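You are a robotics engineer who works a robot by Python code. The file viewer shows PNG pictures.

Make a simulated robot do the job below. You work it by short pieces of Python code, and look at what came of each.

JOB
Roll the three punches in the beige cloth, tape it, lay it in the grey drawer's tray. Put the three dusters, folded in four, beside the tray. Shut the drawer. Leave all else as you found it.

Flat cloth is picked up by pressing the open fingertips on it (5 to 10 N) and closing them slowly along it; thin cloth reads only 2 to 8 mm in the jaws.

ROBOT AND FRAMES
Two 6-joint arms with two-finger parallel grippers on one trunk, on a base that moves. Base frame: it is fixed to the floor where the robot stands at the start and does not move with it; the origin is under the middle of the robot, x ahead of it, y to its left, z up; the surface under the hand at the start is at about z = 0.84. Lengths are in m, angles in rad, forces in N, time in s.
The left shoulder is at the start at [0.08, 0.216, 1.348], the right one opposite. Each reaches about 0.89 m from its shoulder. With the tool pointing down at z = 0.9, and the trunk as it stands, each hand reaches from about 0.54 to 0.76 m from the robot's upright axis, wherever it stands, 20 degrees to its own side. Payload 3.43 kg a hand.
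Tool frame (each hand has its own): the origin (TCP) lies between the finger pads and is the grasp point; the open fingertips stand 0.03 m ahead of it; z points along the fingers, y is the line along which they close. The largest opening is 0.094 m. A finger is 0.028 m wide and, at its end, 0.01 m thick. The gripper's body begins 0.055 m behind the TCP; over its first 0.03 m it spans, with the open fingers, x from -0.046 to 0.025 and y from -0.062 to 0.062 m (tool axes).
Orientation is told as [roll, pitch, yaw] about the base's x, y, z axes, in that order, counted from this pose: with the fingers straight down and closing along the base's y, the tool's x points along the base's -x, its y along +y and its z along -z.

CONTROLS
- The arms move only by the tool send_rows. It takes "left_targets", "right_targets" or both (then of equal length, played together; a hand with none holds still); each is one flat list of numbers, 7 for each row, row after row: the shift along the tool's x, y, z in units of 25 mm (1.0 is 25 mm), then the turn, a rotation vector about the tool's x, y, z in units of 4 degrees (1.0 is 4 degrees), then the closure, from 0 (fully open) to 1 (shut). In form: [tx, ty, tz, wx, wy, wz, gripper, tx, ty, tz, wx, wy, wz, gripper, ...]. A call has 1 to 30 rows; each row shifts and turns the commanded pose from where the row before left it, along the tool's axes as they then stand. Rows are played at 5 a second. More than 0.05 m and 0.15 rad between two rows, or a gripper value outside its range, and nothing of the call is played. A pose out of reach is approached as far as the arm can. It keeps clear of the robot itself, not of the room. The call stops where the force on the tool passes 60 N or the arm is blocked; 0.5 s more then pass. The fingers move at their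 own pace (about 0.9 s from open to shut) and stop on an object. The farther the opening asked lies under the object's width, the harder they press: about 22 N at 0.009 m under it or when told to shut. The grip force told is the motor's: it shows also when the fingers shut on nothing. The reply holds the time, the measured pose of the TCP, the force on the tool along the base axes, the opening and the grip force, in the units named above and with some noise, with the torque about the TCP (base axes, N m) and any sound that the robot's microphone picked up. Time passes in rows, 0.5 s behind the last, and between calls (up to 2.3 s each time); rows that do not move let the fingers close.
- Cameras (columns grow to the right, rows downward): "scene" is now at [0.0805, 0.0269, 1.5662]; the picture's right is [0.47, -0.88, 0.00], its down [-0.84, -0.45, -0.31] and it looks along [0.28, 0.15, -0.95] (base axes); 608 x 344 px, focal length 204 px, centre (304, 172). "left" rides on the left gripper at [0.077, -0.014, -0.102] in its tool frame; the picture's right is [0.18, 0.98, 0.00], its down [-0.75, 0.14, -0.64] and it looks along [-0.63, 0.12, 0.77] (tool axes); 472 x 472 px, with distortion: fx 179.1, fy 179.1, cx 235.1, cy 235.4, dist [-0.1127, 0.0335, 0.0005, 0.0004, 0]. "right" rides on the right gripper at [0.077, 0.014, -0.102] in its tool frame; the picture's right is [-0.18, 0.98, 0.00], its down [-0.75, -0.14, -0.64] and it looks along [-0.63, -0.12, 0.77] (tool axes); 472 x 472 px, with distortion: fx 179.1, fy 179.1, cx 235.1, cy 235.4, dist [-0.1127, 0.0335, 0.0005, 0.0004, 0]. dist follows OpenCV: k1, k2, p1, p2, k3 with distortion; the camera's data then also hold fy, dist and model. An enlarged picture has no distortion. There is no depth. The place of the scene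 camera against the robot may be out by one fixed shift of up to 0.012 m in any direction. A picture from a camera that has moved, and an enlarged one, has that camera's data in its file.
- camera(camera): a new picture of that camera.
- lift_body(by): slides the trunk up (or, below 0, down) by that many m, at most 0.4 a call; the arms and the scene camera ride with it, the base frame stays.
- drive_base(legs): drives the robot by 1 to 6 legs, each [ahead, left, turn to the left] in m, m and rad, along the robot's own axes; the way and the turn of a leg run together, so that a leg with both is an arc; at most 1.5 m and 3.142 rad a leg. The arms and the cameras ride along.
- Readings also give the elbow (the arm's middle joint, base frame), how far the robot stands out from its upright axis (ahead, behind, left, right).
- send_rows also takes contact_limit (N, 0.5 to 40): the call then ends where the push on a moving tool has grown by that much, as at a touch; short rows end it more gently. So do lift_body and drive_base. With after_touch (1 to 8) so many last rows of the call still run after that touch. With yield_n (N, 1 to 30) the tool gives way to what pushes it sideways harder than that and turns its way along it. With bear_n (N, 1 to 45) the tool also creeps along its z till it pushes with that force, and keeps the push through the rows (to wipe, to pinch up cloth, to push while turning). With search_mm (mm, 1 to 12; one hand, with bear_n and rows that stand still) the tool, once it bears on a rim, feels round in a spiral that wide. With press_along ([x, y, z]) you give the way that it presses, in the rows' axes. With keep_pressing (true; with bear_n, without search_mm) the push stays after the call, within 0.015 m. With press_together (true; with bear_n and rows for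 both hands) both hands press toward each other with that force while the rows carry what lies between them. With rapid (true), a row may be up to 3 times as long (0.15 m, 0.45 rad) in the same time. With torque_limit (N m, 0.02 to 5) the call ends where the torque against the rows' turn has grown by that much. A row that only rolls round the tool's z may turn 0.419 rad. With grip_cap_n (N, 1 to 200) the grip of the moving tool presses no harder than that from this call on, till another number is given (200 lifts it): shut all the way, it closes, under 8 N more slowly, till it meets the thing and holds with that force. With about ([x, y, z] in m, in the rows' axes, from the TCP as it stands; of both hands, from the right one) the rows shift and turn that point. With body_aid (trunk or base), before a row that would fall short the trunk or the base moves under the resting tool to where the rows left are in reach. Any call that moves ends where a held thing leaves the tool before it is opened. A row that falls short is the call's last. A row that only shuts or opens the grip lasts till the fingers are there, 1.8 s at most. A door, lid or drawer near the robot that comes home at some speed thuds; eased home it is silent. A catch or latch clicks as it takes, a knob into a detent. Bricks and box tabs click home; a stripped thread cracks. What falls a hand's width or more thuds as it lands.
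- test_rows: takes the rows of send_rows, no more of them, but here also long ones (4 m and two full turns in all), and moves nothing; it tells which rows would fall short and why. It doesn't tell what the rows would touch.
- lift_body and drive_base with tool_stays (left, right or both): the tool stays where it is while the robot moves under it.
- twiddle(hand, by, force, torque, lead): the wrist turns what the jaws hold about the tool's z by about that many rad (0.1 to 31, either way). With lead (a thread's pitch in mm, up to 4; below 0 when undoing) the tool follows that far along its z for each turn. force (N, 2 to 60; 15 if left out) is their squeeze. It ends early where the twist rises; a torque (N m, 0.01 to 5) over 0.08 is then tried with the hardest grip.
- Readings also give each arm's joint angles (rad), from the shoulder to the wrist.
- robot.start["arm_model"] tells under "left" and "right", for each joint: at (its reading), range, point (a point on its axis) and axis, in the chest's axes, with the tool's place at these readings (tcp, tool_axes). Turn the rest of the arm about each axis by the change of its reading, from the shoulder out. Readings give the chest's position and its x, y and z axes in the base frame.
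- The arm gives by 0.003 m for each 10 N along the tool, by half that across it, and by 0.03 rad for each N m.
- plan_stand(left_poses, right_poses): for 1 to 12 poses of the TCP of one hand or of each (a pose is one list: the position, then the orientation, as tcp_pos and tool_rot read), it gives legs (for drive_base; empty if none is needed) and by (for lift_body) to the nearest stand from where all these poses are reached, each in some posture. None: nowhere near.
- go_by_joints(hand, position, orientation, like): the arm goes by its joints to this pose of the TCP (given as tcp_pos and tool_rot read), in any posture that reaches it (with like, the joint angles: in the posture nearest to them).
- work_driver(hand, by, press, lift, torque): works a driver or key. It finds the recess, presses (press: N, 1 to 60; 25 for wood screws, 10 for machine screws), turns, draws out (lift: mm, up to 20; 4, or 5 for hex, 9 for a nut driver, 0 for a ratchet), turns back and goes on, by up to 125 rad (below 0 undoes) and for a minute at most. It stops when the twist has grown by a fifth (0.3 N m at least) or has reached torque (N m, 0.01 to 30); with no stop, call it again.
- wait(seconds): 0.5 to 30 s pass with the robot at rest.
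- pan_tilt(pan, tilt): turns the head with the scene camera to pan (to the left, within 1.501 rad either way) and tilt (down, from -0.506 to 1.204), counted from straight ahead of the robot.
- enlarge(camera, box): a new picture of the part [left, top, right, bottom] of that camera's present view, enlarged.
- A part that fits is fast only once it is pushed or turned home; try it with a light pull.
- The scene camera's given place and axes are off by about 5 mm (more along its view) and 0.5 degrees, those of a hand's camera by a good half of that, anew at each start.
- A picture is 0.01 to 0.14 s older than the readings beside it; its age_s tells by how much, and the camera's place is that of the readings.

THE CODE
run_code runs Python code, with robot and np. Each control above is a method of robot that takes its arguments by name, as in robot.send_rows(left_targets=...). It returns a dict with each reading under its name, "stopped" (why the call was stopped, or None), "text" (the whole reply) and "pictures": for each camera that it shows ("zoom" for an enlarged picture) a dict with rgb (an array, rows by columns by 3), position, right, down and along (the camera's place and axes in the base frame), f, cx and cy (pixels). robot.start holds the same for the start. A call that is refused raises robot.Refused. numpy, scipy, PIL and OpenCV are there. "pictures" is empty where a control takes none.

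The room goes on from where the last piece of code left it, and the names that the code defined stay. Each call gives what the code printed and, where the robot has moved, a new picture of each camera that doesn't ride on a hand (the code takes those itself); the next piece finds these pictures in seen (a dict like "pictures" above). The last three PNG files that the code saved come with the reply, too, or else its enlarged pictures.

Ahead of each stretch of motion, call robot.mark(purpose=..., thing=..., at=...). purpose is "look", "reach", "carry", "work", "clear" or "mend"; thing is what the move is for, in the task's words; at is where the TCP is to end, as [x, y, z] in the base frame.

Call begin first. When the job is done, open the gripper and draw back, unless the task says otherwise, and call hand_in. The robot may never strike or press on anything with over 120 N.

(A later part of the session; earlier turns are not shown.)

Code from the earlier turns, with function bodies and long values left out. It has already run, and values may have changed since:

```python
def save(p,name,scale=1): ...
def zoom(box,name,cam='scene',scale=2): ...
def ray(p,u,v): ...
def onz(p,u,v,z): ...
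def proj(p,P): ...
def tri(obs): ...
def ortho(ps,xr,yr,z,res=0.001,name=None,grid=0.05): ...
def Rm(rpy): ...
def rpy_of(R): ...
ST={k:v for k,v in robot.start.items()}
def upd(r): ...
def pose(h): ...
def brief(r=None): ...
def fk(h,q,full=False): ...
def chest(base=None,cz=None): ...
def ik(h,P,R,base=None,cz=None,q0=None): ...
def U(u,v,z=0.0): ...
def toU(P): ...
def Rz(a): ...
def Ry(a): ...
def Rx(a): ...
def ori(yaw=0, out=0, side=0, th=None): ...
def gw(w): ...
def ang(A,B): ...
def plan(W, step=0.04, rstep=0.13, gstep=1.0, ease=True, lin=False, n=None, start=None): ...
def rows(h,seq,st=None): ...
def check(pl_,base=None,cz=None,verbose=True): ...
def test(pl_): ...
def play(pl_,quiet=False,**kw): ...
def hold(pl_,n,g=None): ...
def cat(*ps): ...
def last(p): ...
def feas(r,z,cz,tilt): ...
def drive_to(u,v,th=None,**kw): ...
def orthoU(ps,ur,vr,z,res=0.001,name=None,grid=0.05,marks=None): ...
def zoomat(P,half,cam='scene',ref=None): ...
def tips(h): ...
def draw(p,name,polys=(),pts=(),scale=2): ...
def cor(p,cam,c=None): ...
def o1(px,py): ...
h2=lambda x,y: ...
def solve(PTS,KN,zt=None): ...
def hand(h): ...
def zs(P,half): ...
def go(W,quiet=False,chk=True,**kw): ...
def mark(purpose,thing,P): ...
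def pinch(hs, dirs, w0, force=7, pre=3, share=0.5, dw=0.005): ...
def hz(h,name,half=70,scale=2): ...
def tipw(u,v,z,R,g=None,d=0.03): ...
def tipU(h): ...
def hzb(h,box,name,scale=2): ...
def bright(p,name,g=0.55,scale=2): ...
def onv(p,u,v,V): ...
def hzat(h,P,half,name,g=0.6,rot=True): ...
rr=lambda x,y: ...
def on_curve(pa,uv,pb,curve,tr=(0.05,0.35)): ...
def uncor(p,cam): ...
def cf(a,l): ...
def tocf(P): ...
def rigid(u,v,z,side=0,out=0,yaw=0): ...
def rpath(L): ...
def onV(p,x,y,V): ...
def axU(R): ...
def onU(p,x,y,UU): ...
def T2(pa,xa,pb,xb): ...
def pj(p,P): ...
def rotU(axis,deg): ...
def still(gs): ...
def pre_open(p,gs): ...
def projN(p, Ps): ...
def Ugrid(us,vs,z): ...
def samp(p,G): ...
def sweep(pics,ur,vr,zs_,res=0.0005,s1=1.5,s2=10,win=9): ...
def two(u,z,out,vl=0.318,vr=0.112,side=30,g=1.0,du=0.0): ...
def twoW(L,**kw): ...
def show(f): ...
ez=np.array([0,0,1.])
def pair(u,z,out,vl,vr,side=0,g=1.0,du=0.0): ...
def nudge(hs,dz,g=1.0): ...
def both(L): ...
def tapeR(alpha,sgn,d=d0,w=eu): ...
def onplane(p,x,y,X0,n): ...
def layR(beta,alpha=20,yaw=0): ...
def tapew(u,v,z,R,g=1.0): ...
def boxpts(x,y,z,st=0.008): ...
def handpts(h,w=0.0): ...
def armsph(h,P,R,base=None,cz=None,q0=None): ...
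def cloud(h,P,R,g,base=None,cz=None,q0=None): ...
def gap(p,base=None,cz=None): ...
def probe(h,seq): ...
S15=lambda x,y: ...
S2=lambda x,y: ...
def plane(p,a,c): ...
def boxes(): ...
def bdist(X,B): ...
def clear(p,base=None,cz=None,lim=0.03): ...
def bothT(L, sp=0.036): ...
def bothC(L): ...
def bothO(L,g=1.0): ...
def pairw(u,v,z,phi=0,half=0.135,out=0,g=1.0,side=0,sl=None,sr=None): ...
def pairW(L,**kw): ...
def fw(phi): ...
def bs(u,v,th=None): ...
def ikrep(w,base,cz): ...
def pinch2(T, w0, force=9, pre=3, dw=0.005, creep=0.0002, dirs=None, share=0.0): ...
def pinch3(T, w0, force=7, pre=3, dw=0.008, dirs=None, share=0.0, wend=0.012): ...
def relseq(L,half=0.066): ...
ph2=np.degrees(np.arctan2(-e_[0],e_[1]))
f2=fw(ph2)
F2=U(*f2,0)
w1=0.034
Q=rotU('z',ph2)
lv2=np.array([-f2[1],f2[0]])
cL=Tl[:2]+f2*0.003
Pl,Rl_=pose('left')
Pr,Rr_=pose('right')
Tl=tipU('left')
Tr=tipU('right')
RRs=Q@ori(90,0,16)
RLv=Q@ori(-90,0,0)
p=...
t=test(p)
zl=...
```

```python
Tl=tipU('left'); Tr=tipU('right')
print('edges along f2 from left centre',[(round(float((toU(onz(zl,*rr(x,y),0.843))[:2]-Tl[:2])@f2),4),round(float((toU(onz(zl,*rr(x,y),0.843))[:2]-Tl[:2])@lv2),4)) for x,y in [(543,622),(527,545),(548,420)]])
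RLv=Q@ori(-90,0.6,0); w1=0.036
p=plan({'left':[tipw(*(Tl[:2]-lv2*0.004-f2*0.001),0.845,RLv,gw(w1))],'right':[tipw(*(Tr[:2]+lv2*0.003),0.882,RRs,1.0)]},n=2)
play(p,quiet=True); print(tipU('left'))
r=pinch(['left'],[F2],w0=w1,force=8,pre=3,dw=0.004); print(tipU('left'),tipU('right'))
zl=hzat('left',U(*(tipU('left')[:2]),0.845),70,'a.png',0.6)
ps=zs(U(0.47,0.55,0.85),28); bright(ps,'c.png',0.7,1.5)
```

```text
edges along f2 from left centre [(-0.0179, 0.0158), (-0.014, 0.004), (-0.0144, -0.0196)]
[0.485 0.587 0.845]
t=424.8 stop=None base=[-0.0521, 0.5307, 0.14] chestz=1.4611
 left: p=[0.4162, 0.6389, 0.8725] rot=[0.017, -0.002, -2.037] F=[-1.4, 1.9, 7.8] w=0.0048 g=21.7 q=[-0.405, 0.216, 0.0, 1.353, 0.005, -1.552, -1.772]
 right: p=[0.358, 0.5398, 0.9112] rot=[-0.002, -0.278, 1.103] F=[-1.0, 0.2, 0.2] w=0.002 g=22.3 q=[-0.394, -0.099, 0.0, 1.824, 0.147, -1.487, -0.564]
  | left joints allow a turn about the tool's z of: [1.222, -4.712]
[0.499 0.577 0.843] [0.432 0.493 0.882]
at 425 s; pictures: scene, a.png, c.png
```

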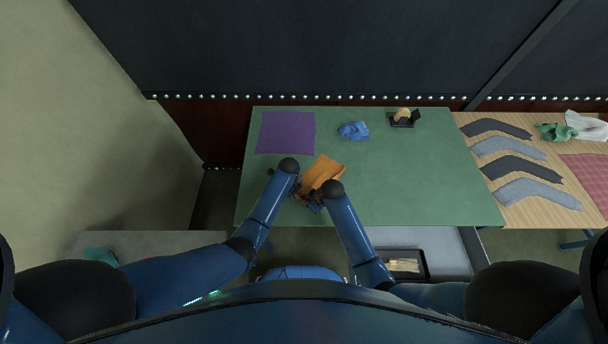

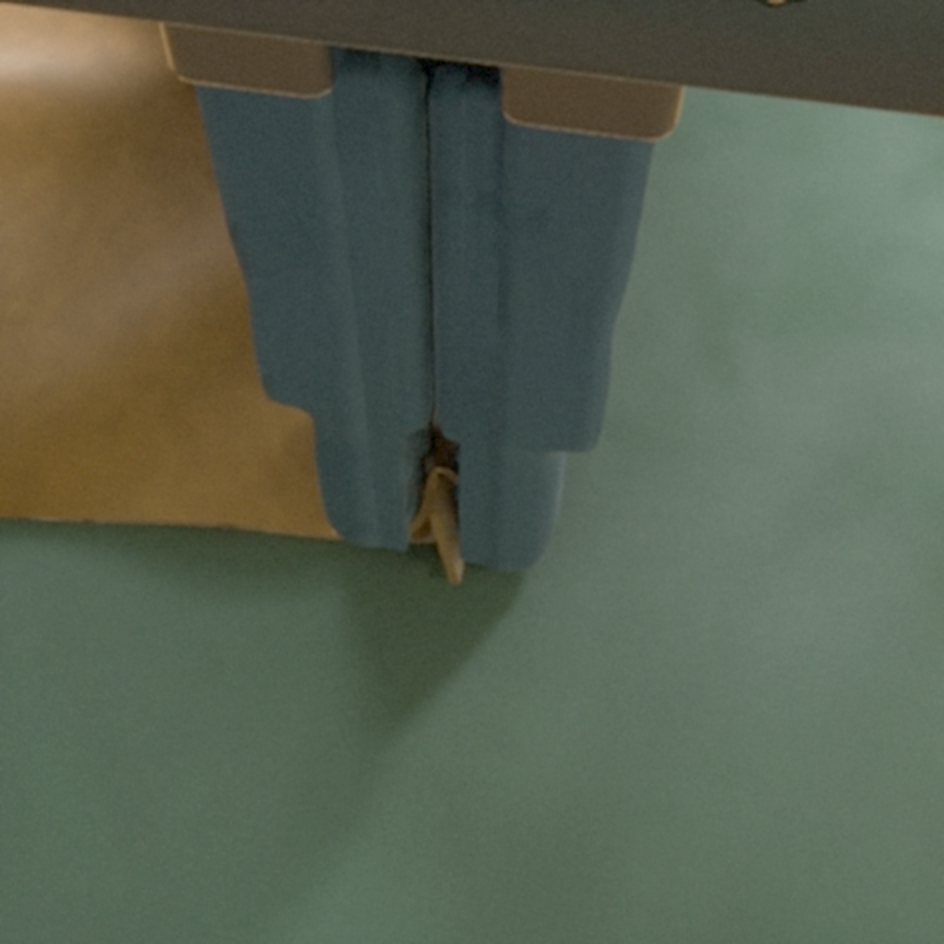

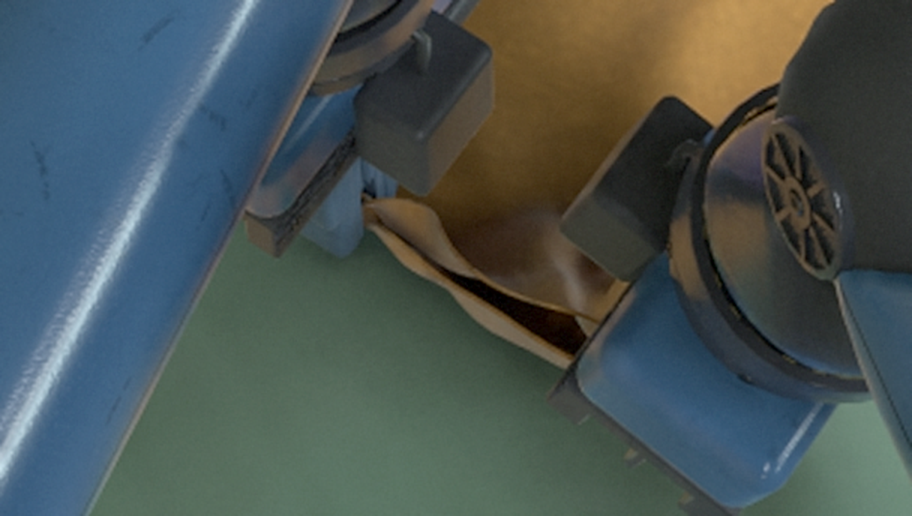

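```python
def pairD(L,half=0.059,sl=5,sr=5,g=1.0):
    # rows: u,v,z,phi,out,(dr forward,dr up) offset of the right hand; position is that of the left hand's line
    o={'left':[],'right':[]}
    for x in L:
        kw=x[-1] if isinstance(x[-1],dict) else {}
        u,v,z,phi,out,df,dz=x[:7]
        w=pairw(u,v,z,phi,kw.get('half',half),out,kw.get('g',g),0,kw.get('sl',sl),kw.get('sr',sr))
        o['left'].append(w['left']); P,R,g_=w['right']; o['right'].append((P+U(*fw(phi),0)*df+ez*dz,R,g_))
    return o
Tl=tipU('left'); Tr=tipU('right'); print(Tl,Tr,(Tl-Tr)[:2]@lv2,(Tl-Tr)[:2]@f2)
m0=Tl[:2]-lv2*0.056
L=[(*(m0+f2*0.008),0.885,ph2,2,-0.012,0.025,{'half':0.056,'sr':11,'sl':3}),(*(m0+f2*0.05),0.97,ph2+4,12,-0.004,0.024),(0.53,0.465,1.06,-18,24,0,0.024),(0.505,0.47,1.125,0,33,0,0.024)]
p=plan(pairD(L),step=0.035); check(p); o=gap(p); t=test(p)
if 'every row' in t['text'] and o[:,:3].min()>0.008:
    mark('carry','orange duster',U(0.30,-0.18,0.72)); r=play(p); print(tipU('left'),tipU('right'))
    pl_=hand('left'); pr_=hand('right')
    q=dict(pl_); q['rgb']=np.rot90(np.asarray(pl_['rgb']),2); bright(q,'b.png',0.7)
    q=dict(pr_); q['rgb']=np.rot90(np.asarray(pr_['rgb']),2); bright(q,'c.png',0.7)
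    ps=zs(U(0.505,0.47,0.98),70); save(ps,'a.png',1.5)
```

```text
[0.499 0.577 0.843] [0.432 0.493 0.882] 0.1063888264923914 0.00792472710930107
left 11 rows; worst 0.0 qmin [-0.63  0.18  0.    1.41 -0.26 -1.86 -1.78] qmax [-0.37  0.25  0.    2.22  0.12 -1.61 -1.12] elbow zmin 1.112
right 11 rows; worst 0.0 qmin [-0.43 -0.09  0.    1.85 -0.17 -1.96 -1.38] qmax [-0.25  0.11  0.    2.43  0.11 -1.55 -0.54] elbow zmin 1.097
gap hand-hand 0.045 hand-arm 0.057 arm-arm 0.060 | lowest L 0.861 R 0.890 rows [8 0 8 0 0]
every row is in reach
t=428.2 stop=None base=[-0.0521, 0.5307, 0.14] chestz=1.4611
 left: p=[0.4138, 0.5926, 1.1467] rot=[0.574, -0.075, -1.485] F=[2.0, 1.7, -1.3] w=0.0048 g=22.0 q=[-0.62, 0.176, 0.0, 2.217, -0.25, -1.854, -1.121]
 right: p=[0.43, 0.4697, 1.174] rot=[-0.578, -0.077, 1.754] F=[-1.8, 1.1, -1.4] w=0.002 g=22.3 q=[-0.251, 0.108, 0.0, 2.431, -0.054, -1.958, -1.375]
  | left joints allow a turn about the tool's z of: [1.745, -4.014]
  | right joints allow a turn about the tool's z of: [4.363, -1.571]
[0.506 0.529 1.122] [0.506 0.41  1.149]
at 430 s; pictures: scene, b.png, c.png, a.png
```

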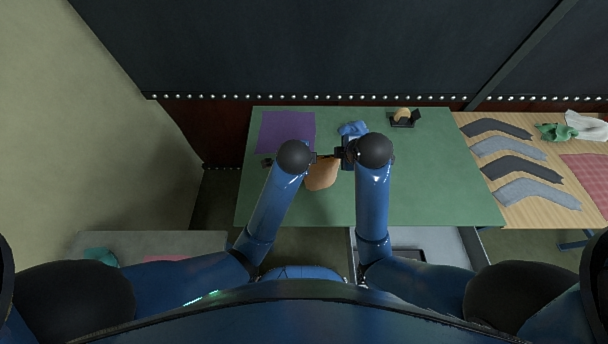

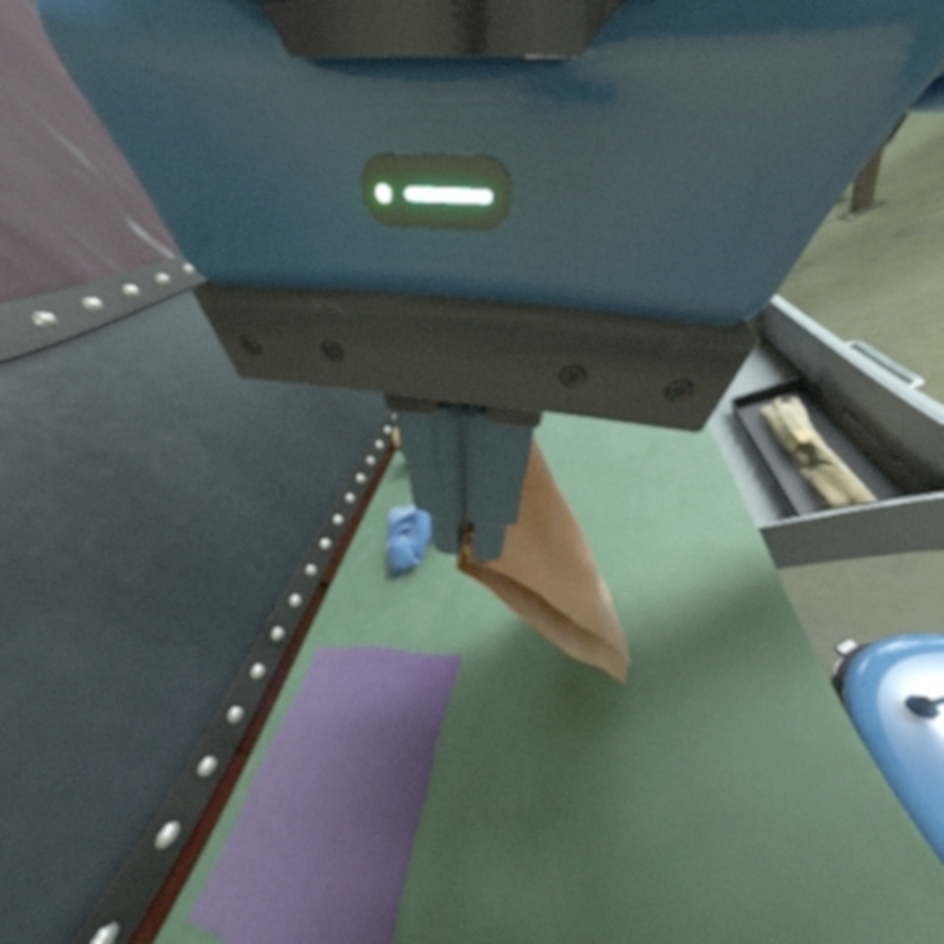

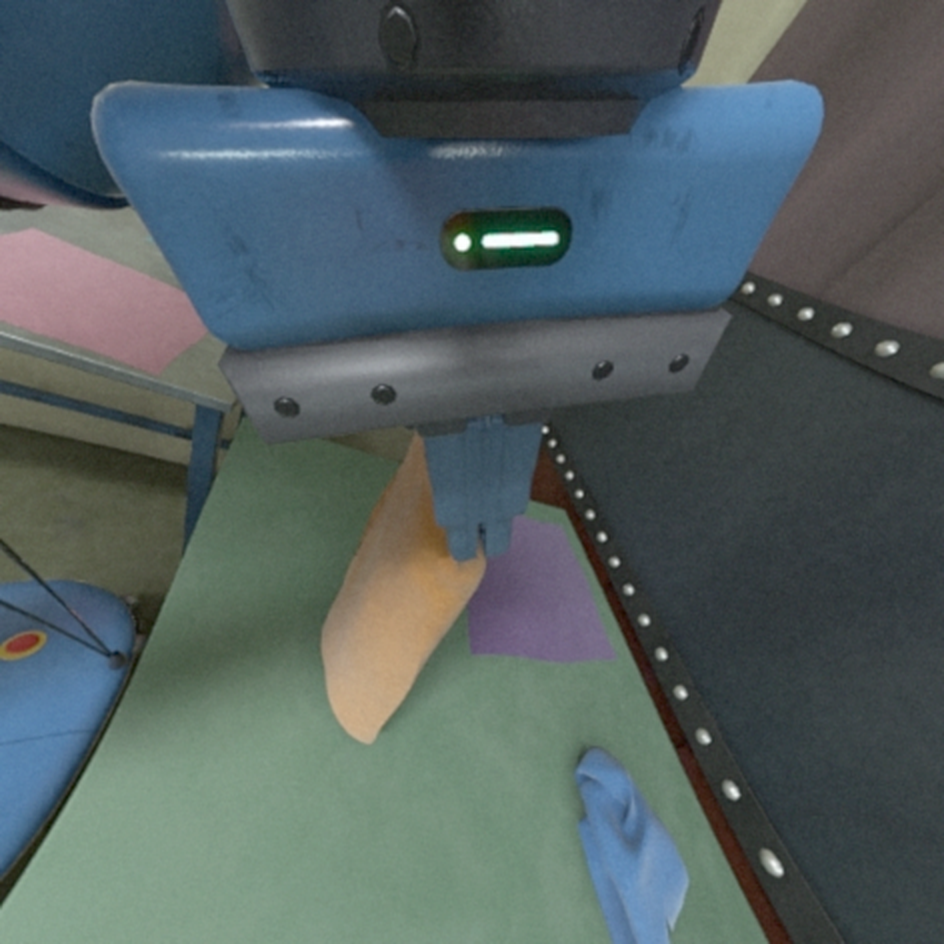

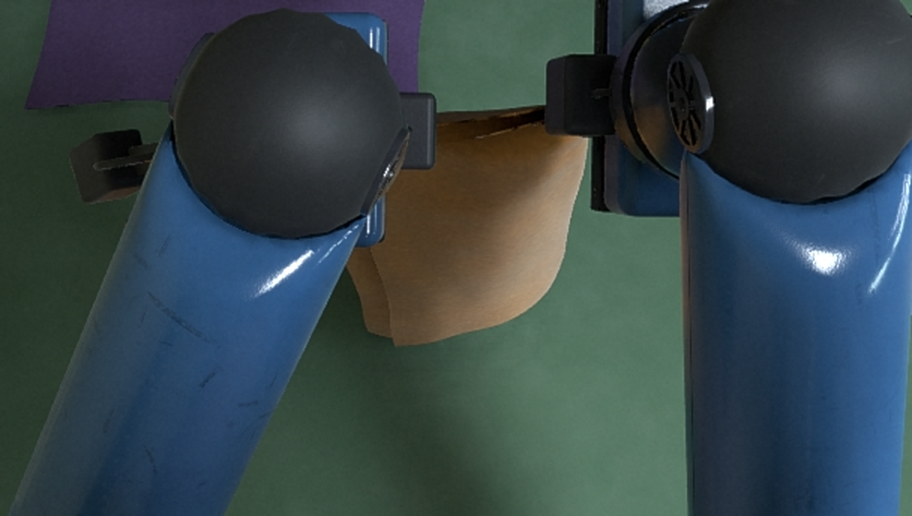

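```python
for nm,obs in [('near-layer corner',[(pl_,*rr(629,665)),(ps,*S15(396,346))]),('far-layer corner',[(pl_,*rr(626,683)),(ps,*S15(367,331))]),('fold bottom',[(pr_,*rr(368,742)),(ps,*S15(553,285))])]:
    X,e=tri(obs); print(nm,toU(X).round(3),np.round(e,4))
b=toU([*ST['robot x, y, heading'][:2],0]); print(b)
mark('carry','orange duster',U(0.31,-0.185,1.15))
r=drive_to(-0.165,-0.062); brief(r); print(tipU('left'),tipU('right'),toU([*ST['robot x, y, heading'][:2],0]))
pl_=hand('left'); pr_=hand('right')
q=dict(pl_); q['rgb']=np.rot90(np.asarray(pl_['rgb']),2); bright(q,'b.png',0.7)
q=dict(pr_); q['rgb']=np.rot90(np.asarray(pr_['rgb']),2); bright(q,'c.png',0.7)
ps=zs(U(0.27,-0.05,0.75),80); bright(ps,'a.png',0.7,1.5)
```

```text
near-layer corner [0.508 0.495 0.856] [0.002 0.002]
far-layer corner [0.508 0.516 0.877] [0.003 0.003]
fold bottom [0.561 0.383 0.852] [0.002 0.002]
[0.02  0.533 0.   ]
t=434.4 stop=None base=[-0.1545, -0.0845, 0.136] chestz=1.4611
 left: p=[0.3102, -0.0296, 1.1474] rot=[0.574, -0.073, -1.492] F=[1.7, 0.8, -1.5] w=0.0048 g=22.4 q=[-0.621, 0.176, 0.0, 2.218, -0.251, -1.855, -1.121]
 right: p=[0.3262, -0.1524, 1.1742] rot=[-0.579, -0.077, 1.747] F=[-1.7, 1.7, -1.1] w=0.002 g=22.2 q=[-0.251, 0.108, 0.0, 2.431, -0.054, -1.958, -1.375]
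[ 0.32  -0.074  1.122] [ 0.319 -0.192  1.149] [-0.164 -0.063  0.   ]
at 436 s; pictures: scene, b.png, c.png, a.png
```

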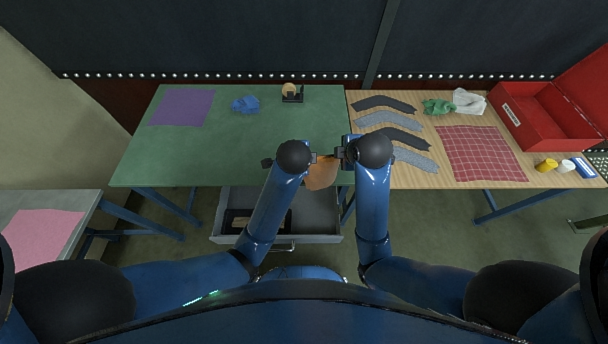

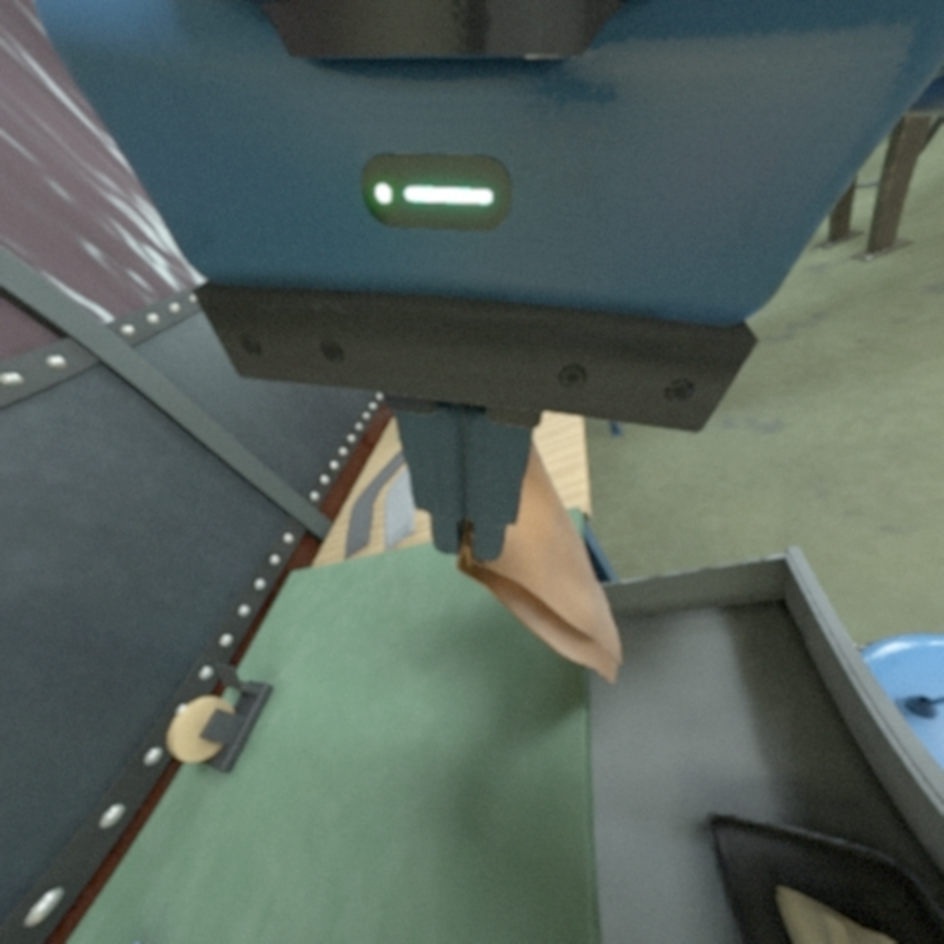

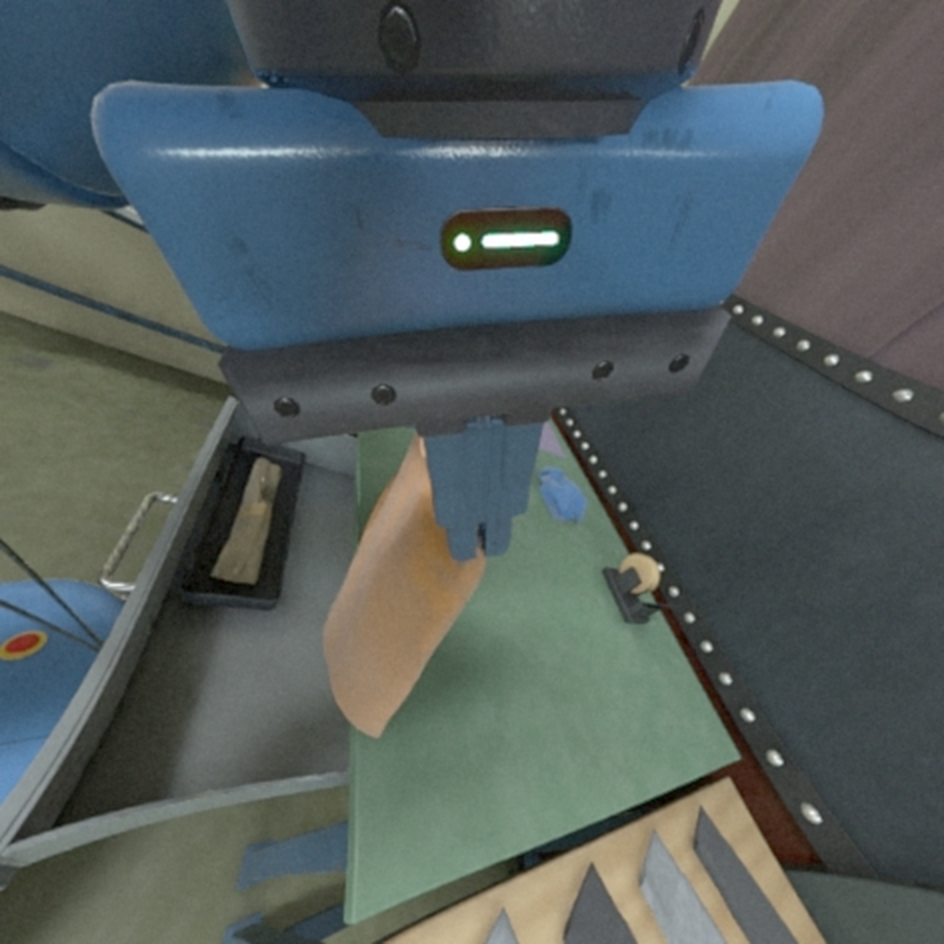

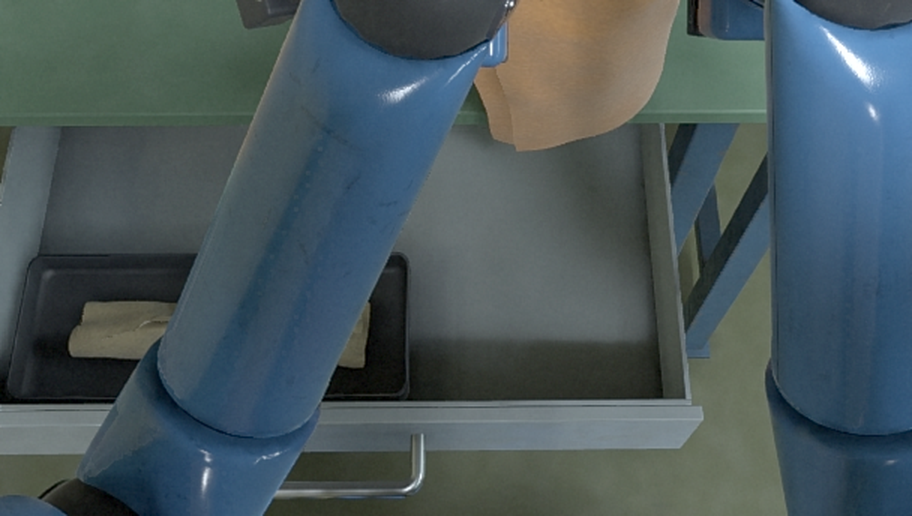

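```python
VC=-0.1265
L=[(0.305,VC,1.06,0,26,0,0.016),(0.318,VC,0.972,0,15,0,0.013)]
p=plan(pairD(L),step=0.04); check(p); o=gap(p); c=clear(p); t=test(p)
if 'every row' in t['text']:
    r=play(p); print(tipU('left'),tipU('right'))
    zl=hzat('left',U(0.31,-0.12,0.74),80,'b.png',0.6); zr=hzat('right',U(0.31,-0.13,0.74),80,'c.png',0.6)
    ps=zs(U(0.30,-0.125,0.78),55); bright(ps,'a.png',0.7,1.5)
```

```text
left 6 rows; worst 0.0 qmin [-0.63  0.11  0.    1.83 -0.24 -1.85 -1.1 ] qmax [-0.53  0.16  0.    2.2  -0.06 -1.7  -1.06] elbow zmin 1.105
right 6 rows; worst 0.0 qmin [-0.25 -0.    0.    2.01 -0.04 -1.93 -1.37] qmax [-0.21  0.07  0.    2.42  0.03 -1.77 -1.35] elbow zmin 1.099
gap hand-hand 0.046 hand-arm 0.060 arm-arm 0.059 | lowest L 0.968 R 0.981 rows [3 2 4 5 5]
near: {}
every row is in reach
t=437.9 stop=None base=[-0.1544, -0.0841, 0.136] chestz=1.4611
 left: p=[0.3166, -0.021, 0.9996] rot=[0.264, -0.089, -1.459] F=[1.5, 0.6, -0.4] w=0.0048 g=21.9 q=[-0.515, 0.138, 0.0, 1.833, -0.047, -1.696, -1.08]
 right: p=[0.3337, -0.1427, 1.0135] rot=[-0.262, -0.08, 1.73] F=[-2.6, 0.2, -1.7] w=0.002 g=22.0 q=[-0.225, 0.044, 0.0, 1.997, 0.024, -1.766, -1.351]
  | left joints allow a turn about the tool's z of: [1.92, -4.014]
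  | right joints allow a turn about the tool's z of: [4.363, -1.571]
[ 0.319 -0.066  0.971] [ 0.319 -0.184  0.985]
at 440 s; pictures: scene, b.png, c.png, a.png
```

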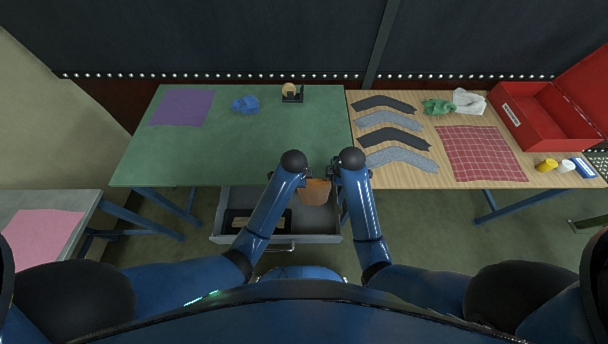

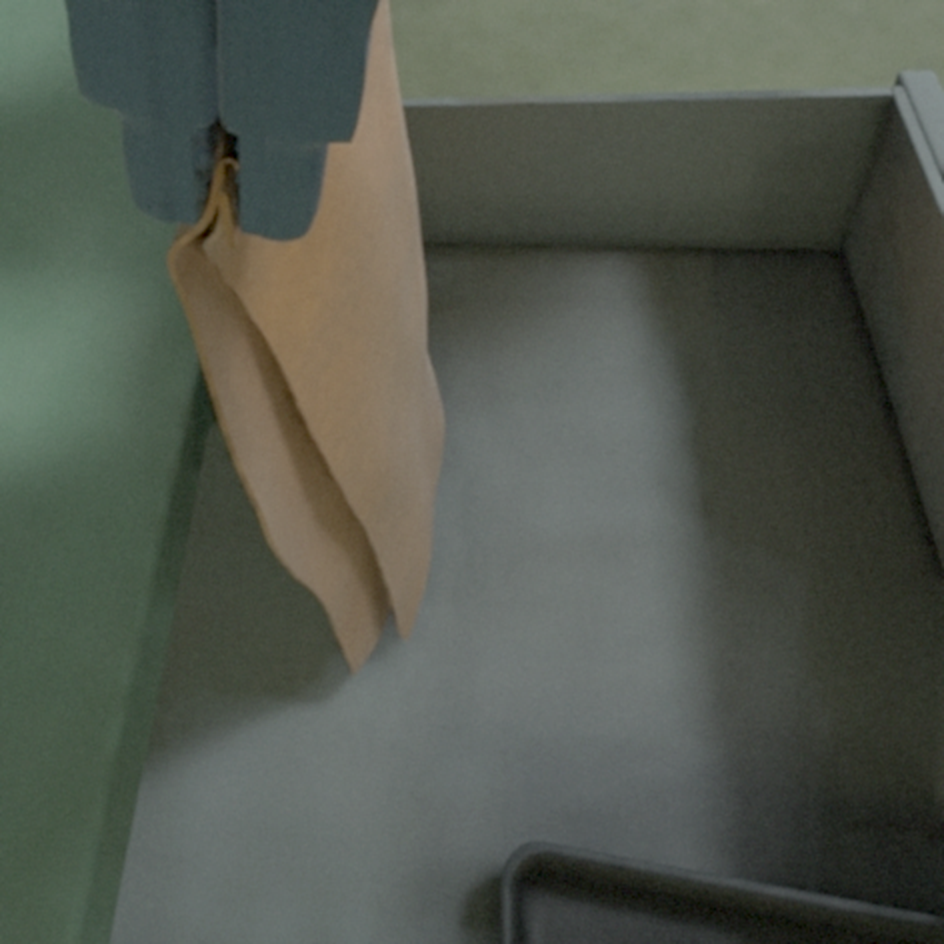

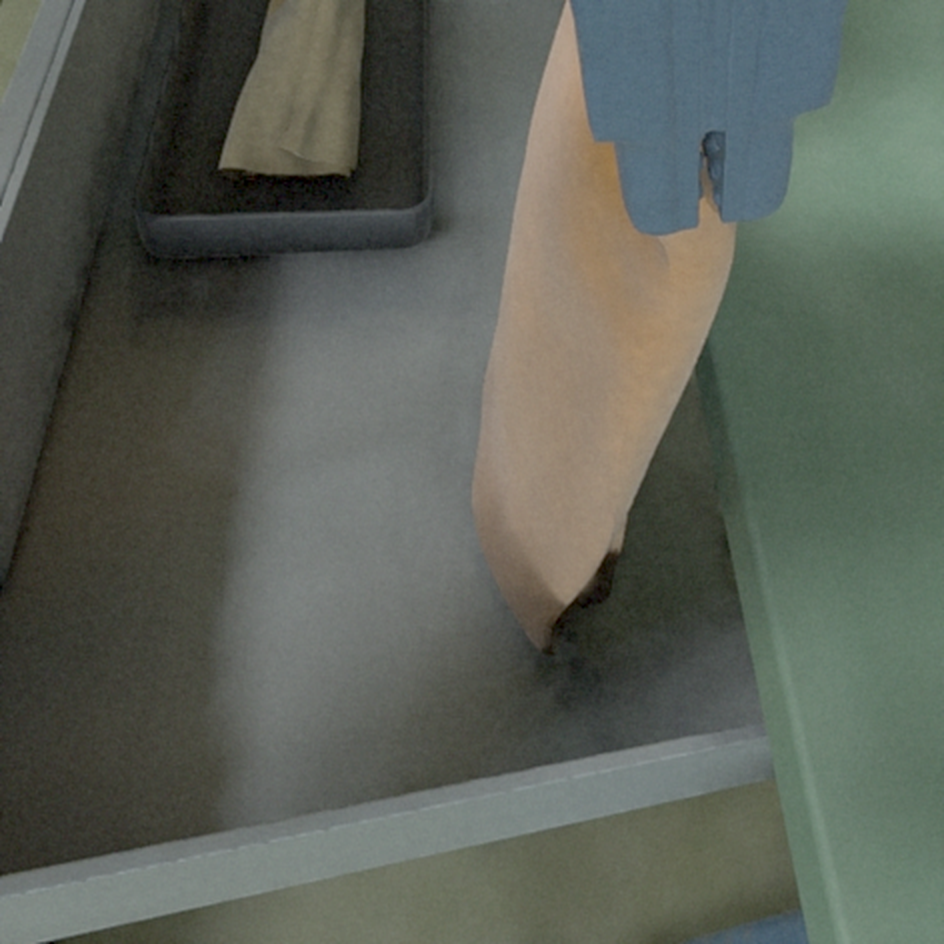

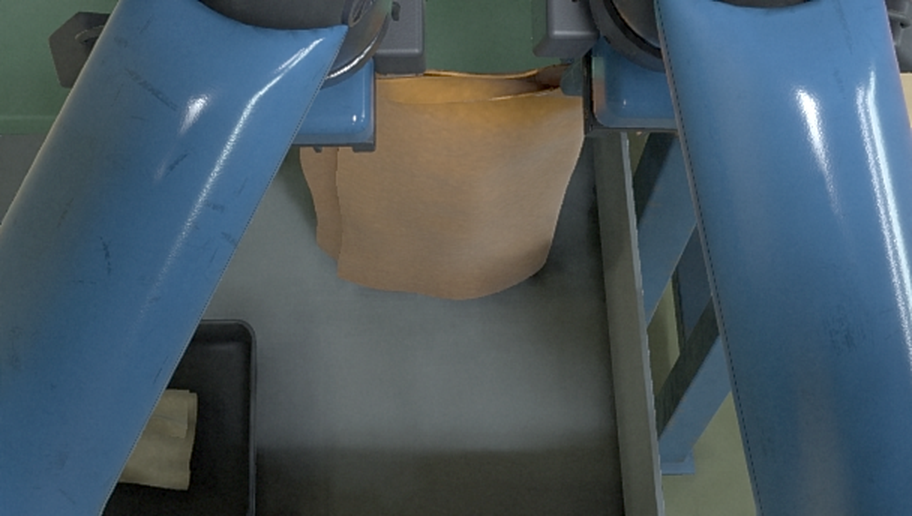

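```python
for nm,obs in [('near-layer corner',[(zl,*rr(403,640)),(ps,*S15(338,276))]),('far-layer corner',[(zl,*rr(356,675)),(ps,*S15(317,242))]),('fold bottom',[(zr,*rr(545,652)),(ps,*S15(545,265))])]:
    X,e=tri(obs); print(nm,toU(X).round(3),np.round(e,4))
print('tray corner',toU(onz(zl,*rr(515,852),0.714)).round(3),'floor corner',toU(onz(zl,*rr(845,252),0.684)).round(3),'wall top',toU(onz(zr,*rr(400,795),0.782)).round(3))
```

```text
near-layer corner [ 0.328 -0.067  0.697] [0. 0.]
far-layer corner [ 0.341 -0.053  0.716] [0.002 0.002]
fold bottom [ 0.33  -0.193  0.714] [0.001 0.001]
tray corner [ 0.291 -0.016  0.714] floor corner [ 0.155 -0.233  0.684] wall top [ 0.282 -0.233  0.782]
at 440 s; pictures: none, as the robot has not moved
```

```python
L=[(0.318,VC,0.958,0,14,0,0.011),(0.29,VC,0.935,0,13,0,0.011),(0.24,VC,0.89,0,11,0,0.011),(0.185,VC,0.832,0,8,0,0.011)]
p=plan(pairD(L),step=0.026); check(p); o=gap(p); c=clear(p); t=test(p)
if 'every row' in t['text']:
    mark('work','orange duster: second fold, in the drawer',p['right'][-1][0]); r=play(p); print(tipU('left'),tipU('right'))
    zl=hzat('left',U(0.25,-0.11,0.70),100,'b.png',0.55); zr=hzat('right',U(0.25,-0.14,0.70),100,'c.png',0.55)
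    ps=zs(U(0.25,-0.125,0.72),55); bright(ps,'a.png',0.6,1.5)
```

```text
left 9 rows; worst 0.0 qmin [-0.7  -0.12  0.    1.71 -0.05 -1.68 -1.07] qmax [-0.53  0.15  0.    1.8  -0.02 -1.42 -0.87] elbow zmin 1.097
right 9 rows; worst 0.0 qmin [-0.3  -0.3   0.    1.89  0.04 -1.74 -1.36] qmax [-0.21  0.03  0.    1.98  0.04 -1.44 -1.28] elbow zmin 1.097
gap hand-hand 0.045 hand-arm 0.060 arm-arm 0.059 | lowest L 0.829 R 0.840 rows [8 0 8 8 8]
near: {}
every row is in reach
t=442.2 stop=None base=[-0.1544, -0.0841, 0.136] chestz=1.4611
 left: p=[0.1872, -0.04, 0.8627] rot=[0.138, -0.084, -1.449] F=[0.6, 2.1, 0.3] w=0.0044 g=22.0 q=[-0.691, -0.129, 0.0, 1.716, -0.023, -1.428, -0.883]
 right: p=[0.2036, -0.1619, 0.8731] rot=[-0.138, -0.091, 1.716] F=[-1.3, -0.8, 1.2] w=0.002 g=22.4 q=[-0.309, -0.293, 0.0, 1.892, 0.045, -1.44, -1.269]
  | left joints allow a turn about the tool's z of: [2.094, -3.84]
  | right joints allow a turn about the tool's z of: [4.189, -1.745]
[ 0.184 -0.067  0.833] [ 0.184 -0.185  0.844]
at 443 s; pictures: scene, b.png, c.png, a.png
```

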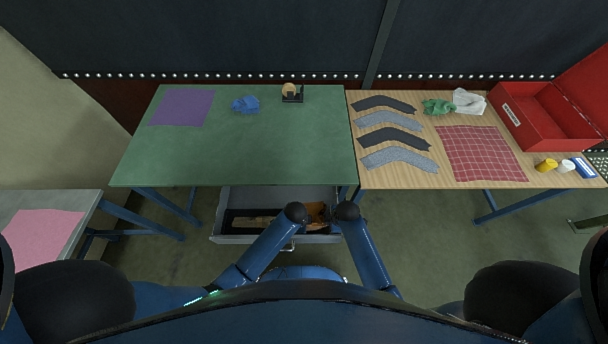

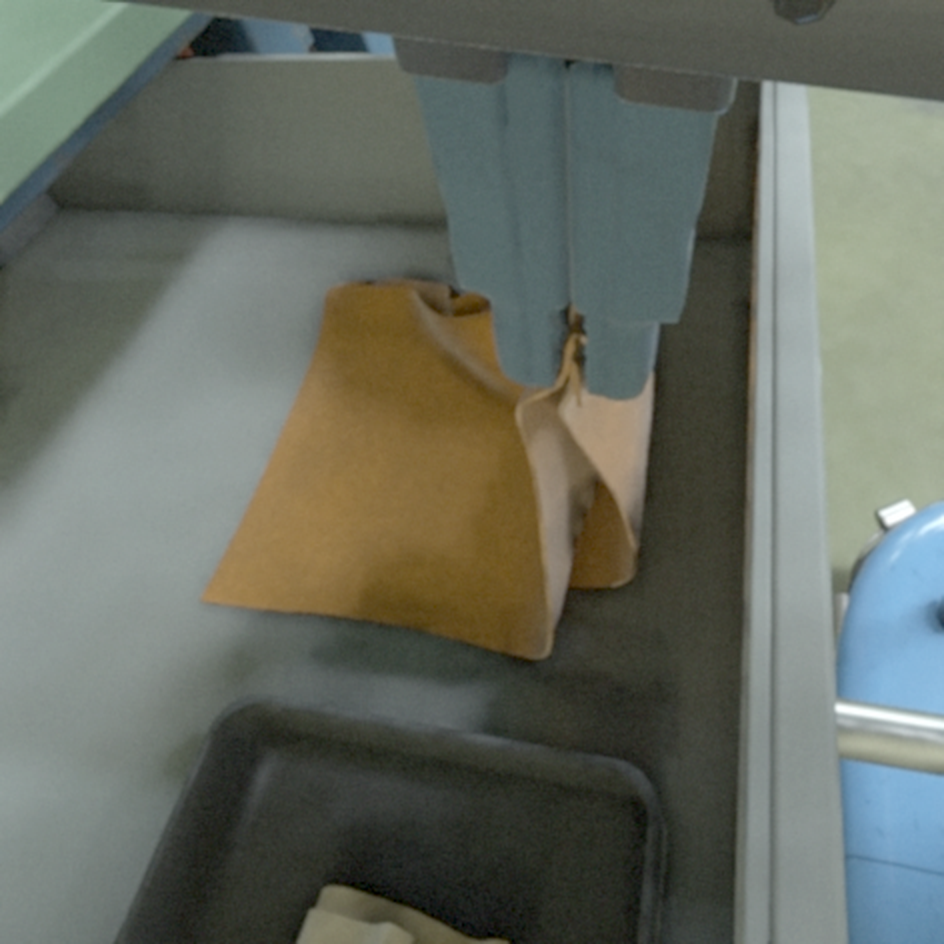

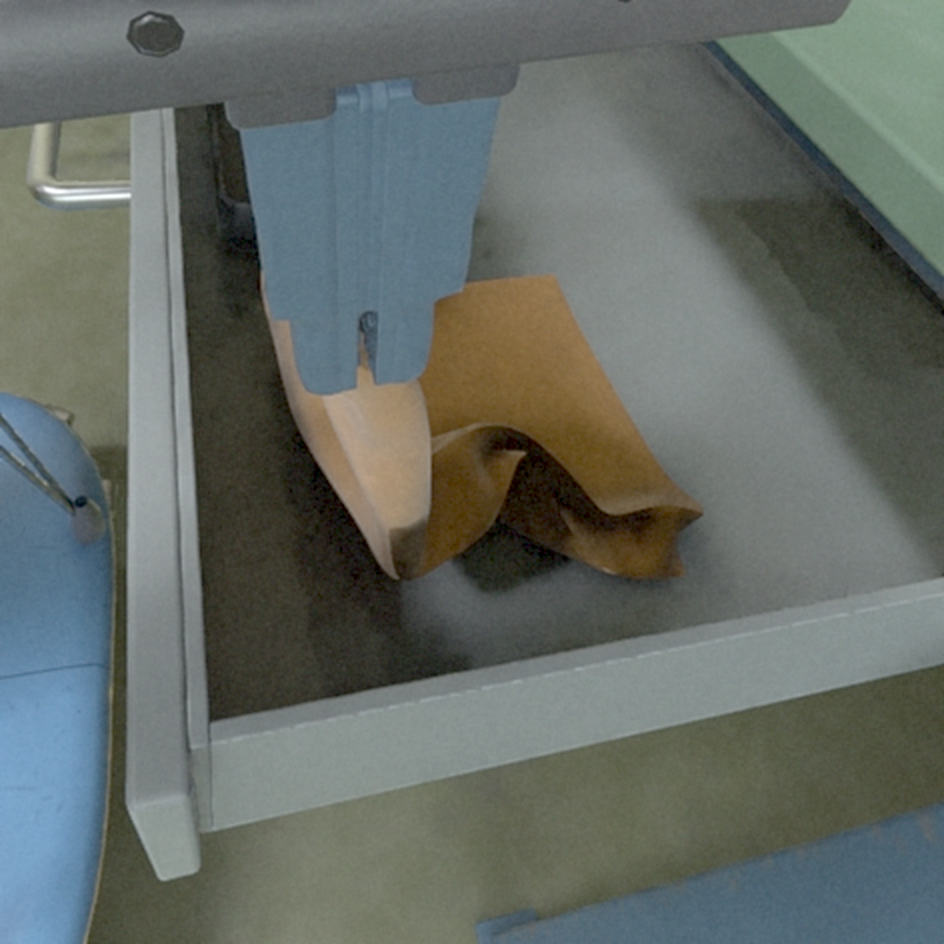

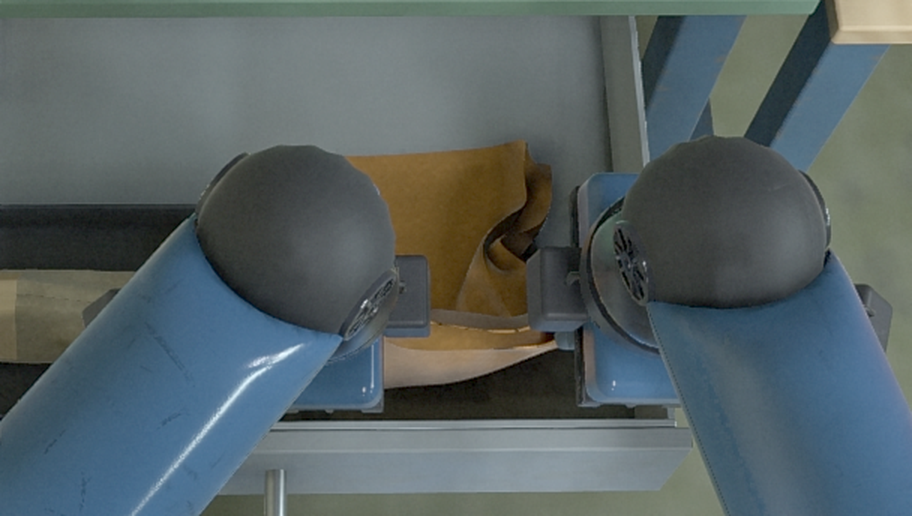

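```python
L=[(0.23,VC,0.91,0,11,0,0.016),(0.30,VC,0.975,0,15,0,0.02),(0.345,VC,0.975,0,16,0,0.02)]
p=plan(pairD(L),step=0.035); check(p); c=clear(p); t=test(p)
if 'every row' in t['text']:
    mark('mend','orange duster: lay the lower half again',p['right'][-1][0]); r=play(p,quiet=True); print(tipU('left'),tipU('right'),ST['left_width'],ST['right_width'])
    zl=hzat('left',U(0.335,-0.12,0.74),80,'b.png',0.6); zr=hzat('right',U(0.335,-0.13,0.74),80,'c.png',0.6)
    ps=zs(U(0.32,-0.125,0.78),55); bright(ps,'a.png',0.7,1.5)
```

```text
left 8 rows; worst 0.0 qmin [-0.69 -0.12  0.    1.75 -0.06 -1.73 -1.1 ] qmax [-0.5   0.2   0.    1.92 -0.03 -1.47 -0.89] elbow zmin 1.097
right 8 rows; worst 0.0 qmin [-0.29 -0.29  0.    1.94  0.03 -1.81 -1.38] qmax [-0.19  0.1   0.    2.12  0.05 -1.48 -1.29] elbow zmin 1.097
near: {}
every row is in reach
[ 0.346 -0.067  0.975] [ 0.346 -0.185  0.996] 0.0044 0.002
at 446 s; pictures: scene, b.png, c.png, a.png
```

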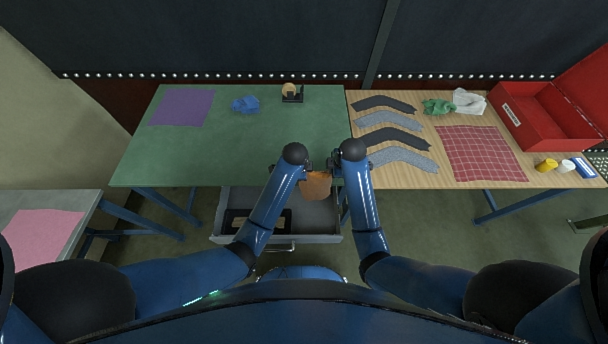

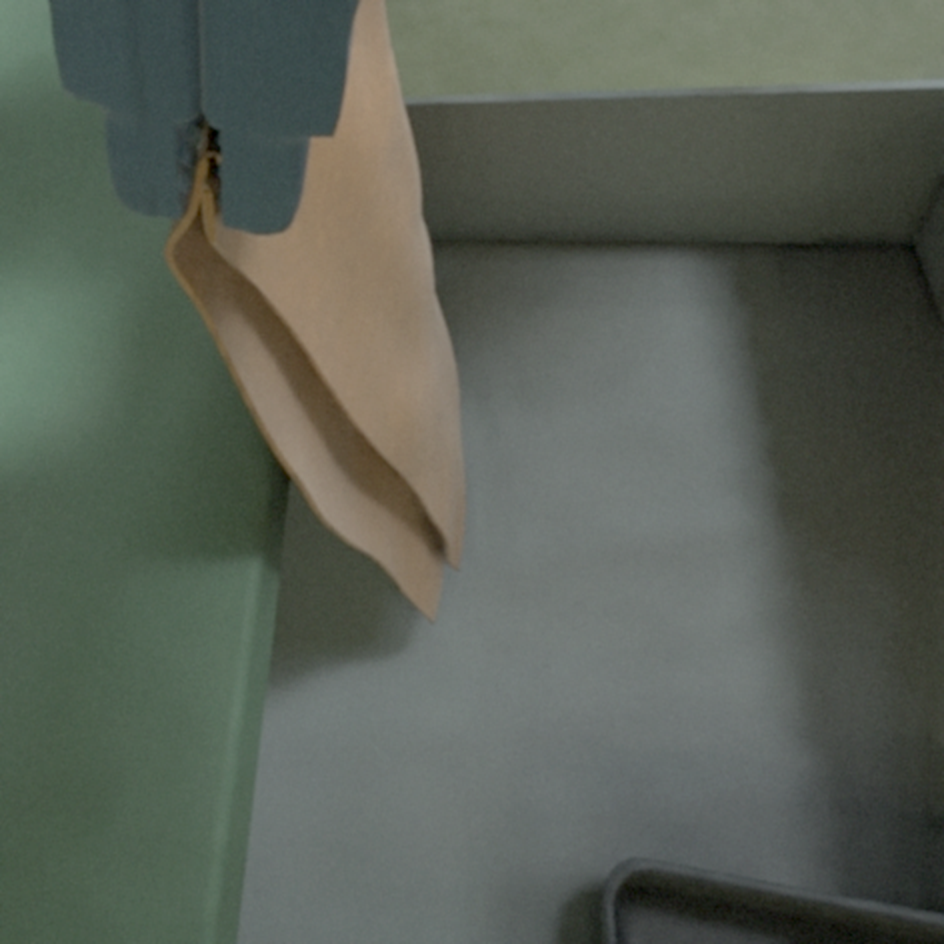

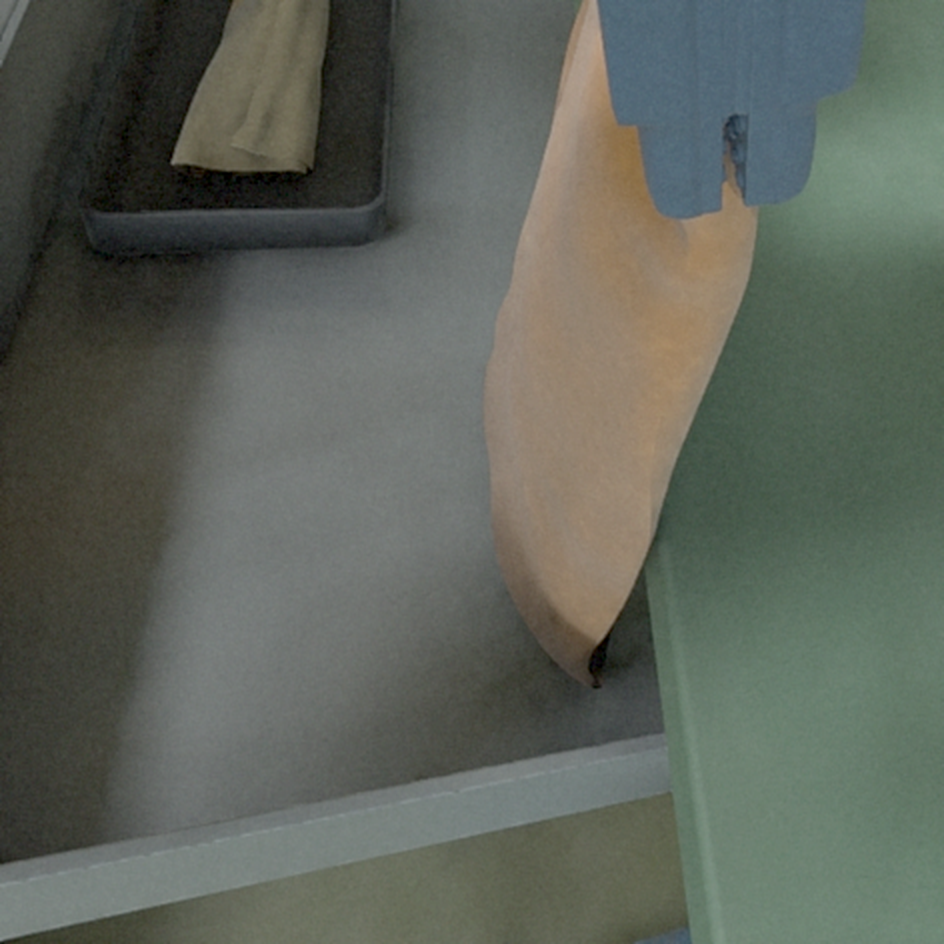

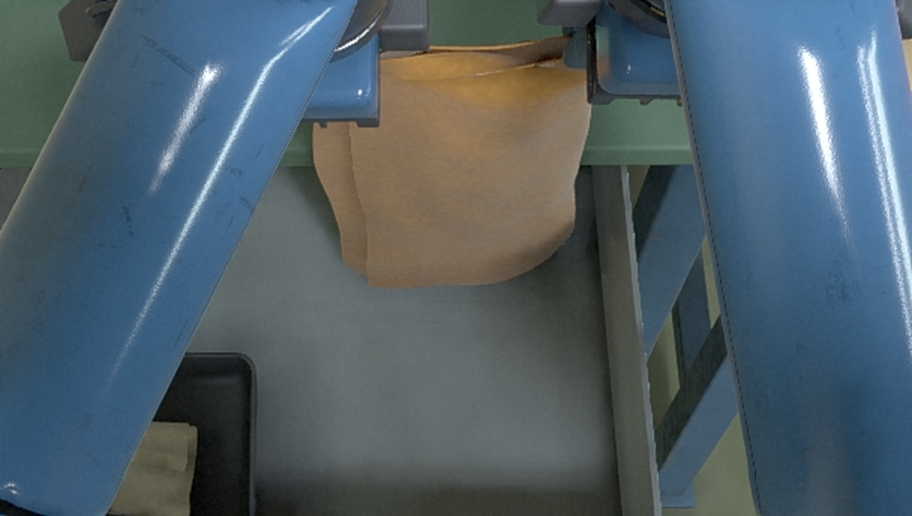

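```python
VC=-0.123
L=[(0.345,VC,0.960,0,15,0,0.013),(0.305,VC,0.940,0,14,0,0.013),(0.25,VC,0.916,0,13,0,0.013),(0.195,VC,0.884,0,12,0,0.013),(0.172,VC,0.858,0,10,0,0.013),(0.176,VC,0.835,0,8,0,0.013)]
p=plan(pairD(L),step=0.024); check(p); c=clear(p); t=test(p)
if 'every row' in t['text']:
    mark('work','orange duster: second fold, in the drawer',p['right'][-1][0]); r=play(p,quiet=True); print(tipU('left'),tipU('right'),ST['left_width'],ST['right_width'])
    zl=hzat('left',U(0.25,-0.11,0.70),100,'b.png',0.55); zr=hzat('right',U(0.25,-0.14,0.70),100,'c.png',0.55)
    ps=zs(U(0.25,-0.125,0.72),55); bright(ps,'a.png',0.6,1.5)
```

```text
left 12 rows; worst 0.0 qmin [-0.74 -0.18  0.    1.72 -0.07 -1.66 -1.1 ] qmax [-0.49  0.2   0.    1.88 -0.02 -1.43 -0.84] elbow zmin 1.097
right 12 rows; worst 0.0 qmin [-0.34 -0.35  0.    1.89  0.02 -1.73 -1.37] qmax [-0.2   0.1   0.    2.07  0.04 -1.45 -1.24] elbow zmin 1.097
near: {}
every row is in reach
[ 0.176 -0.064  0.835] [ 0.177 -0.182  0.847] 0.0044 0.002
at 450 s; pictures: scene, b.png, c.png, a.png
```

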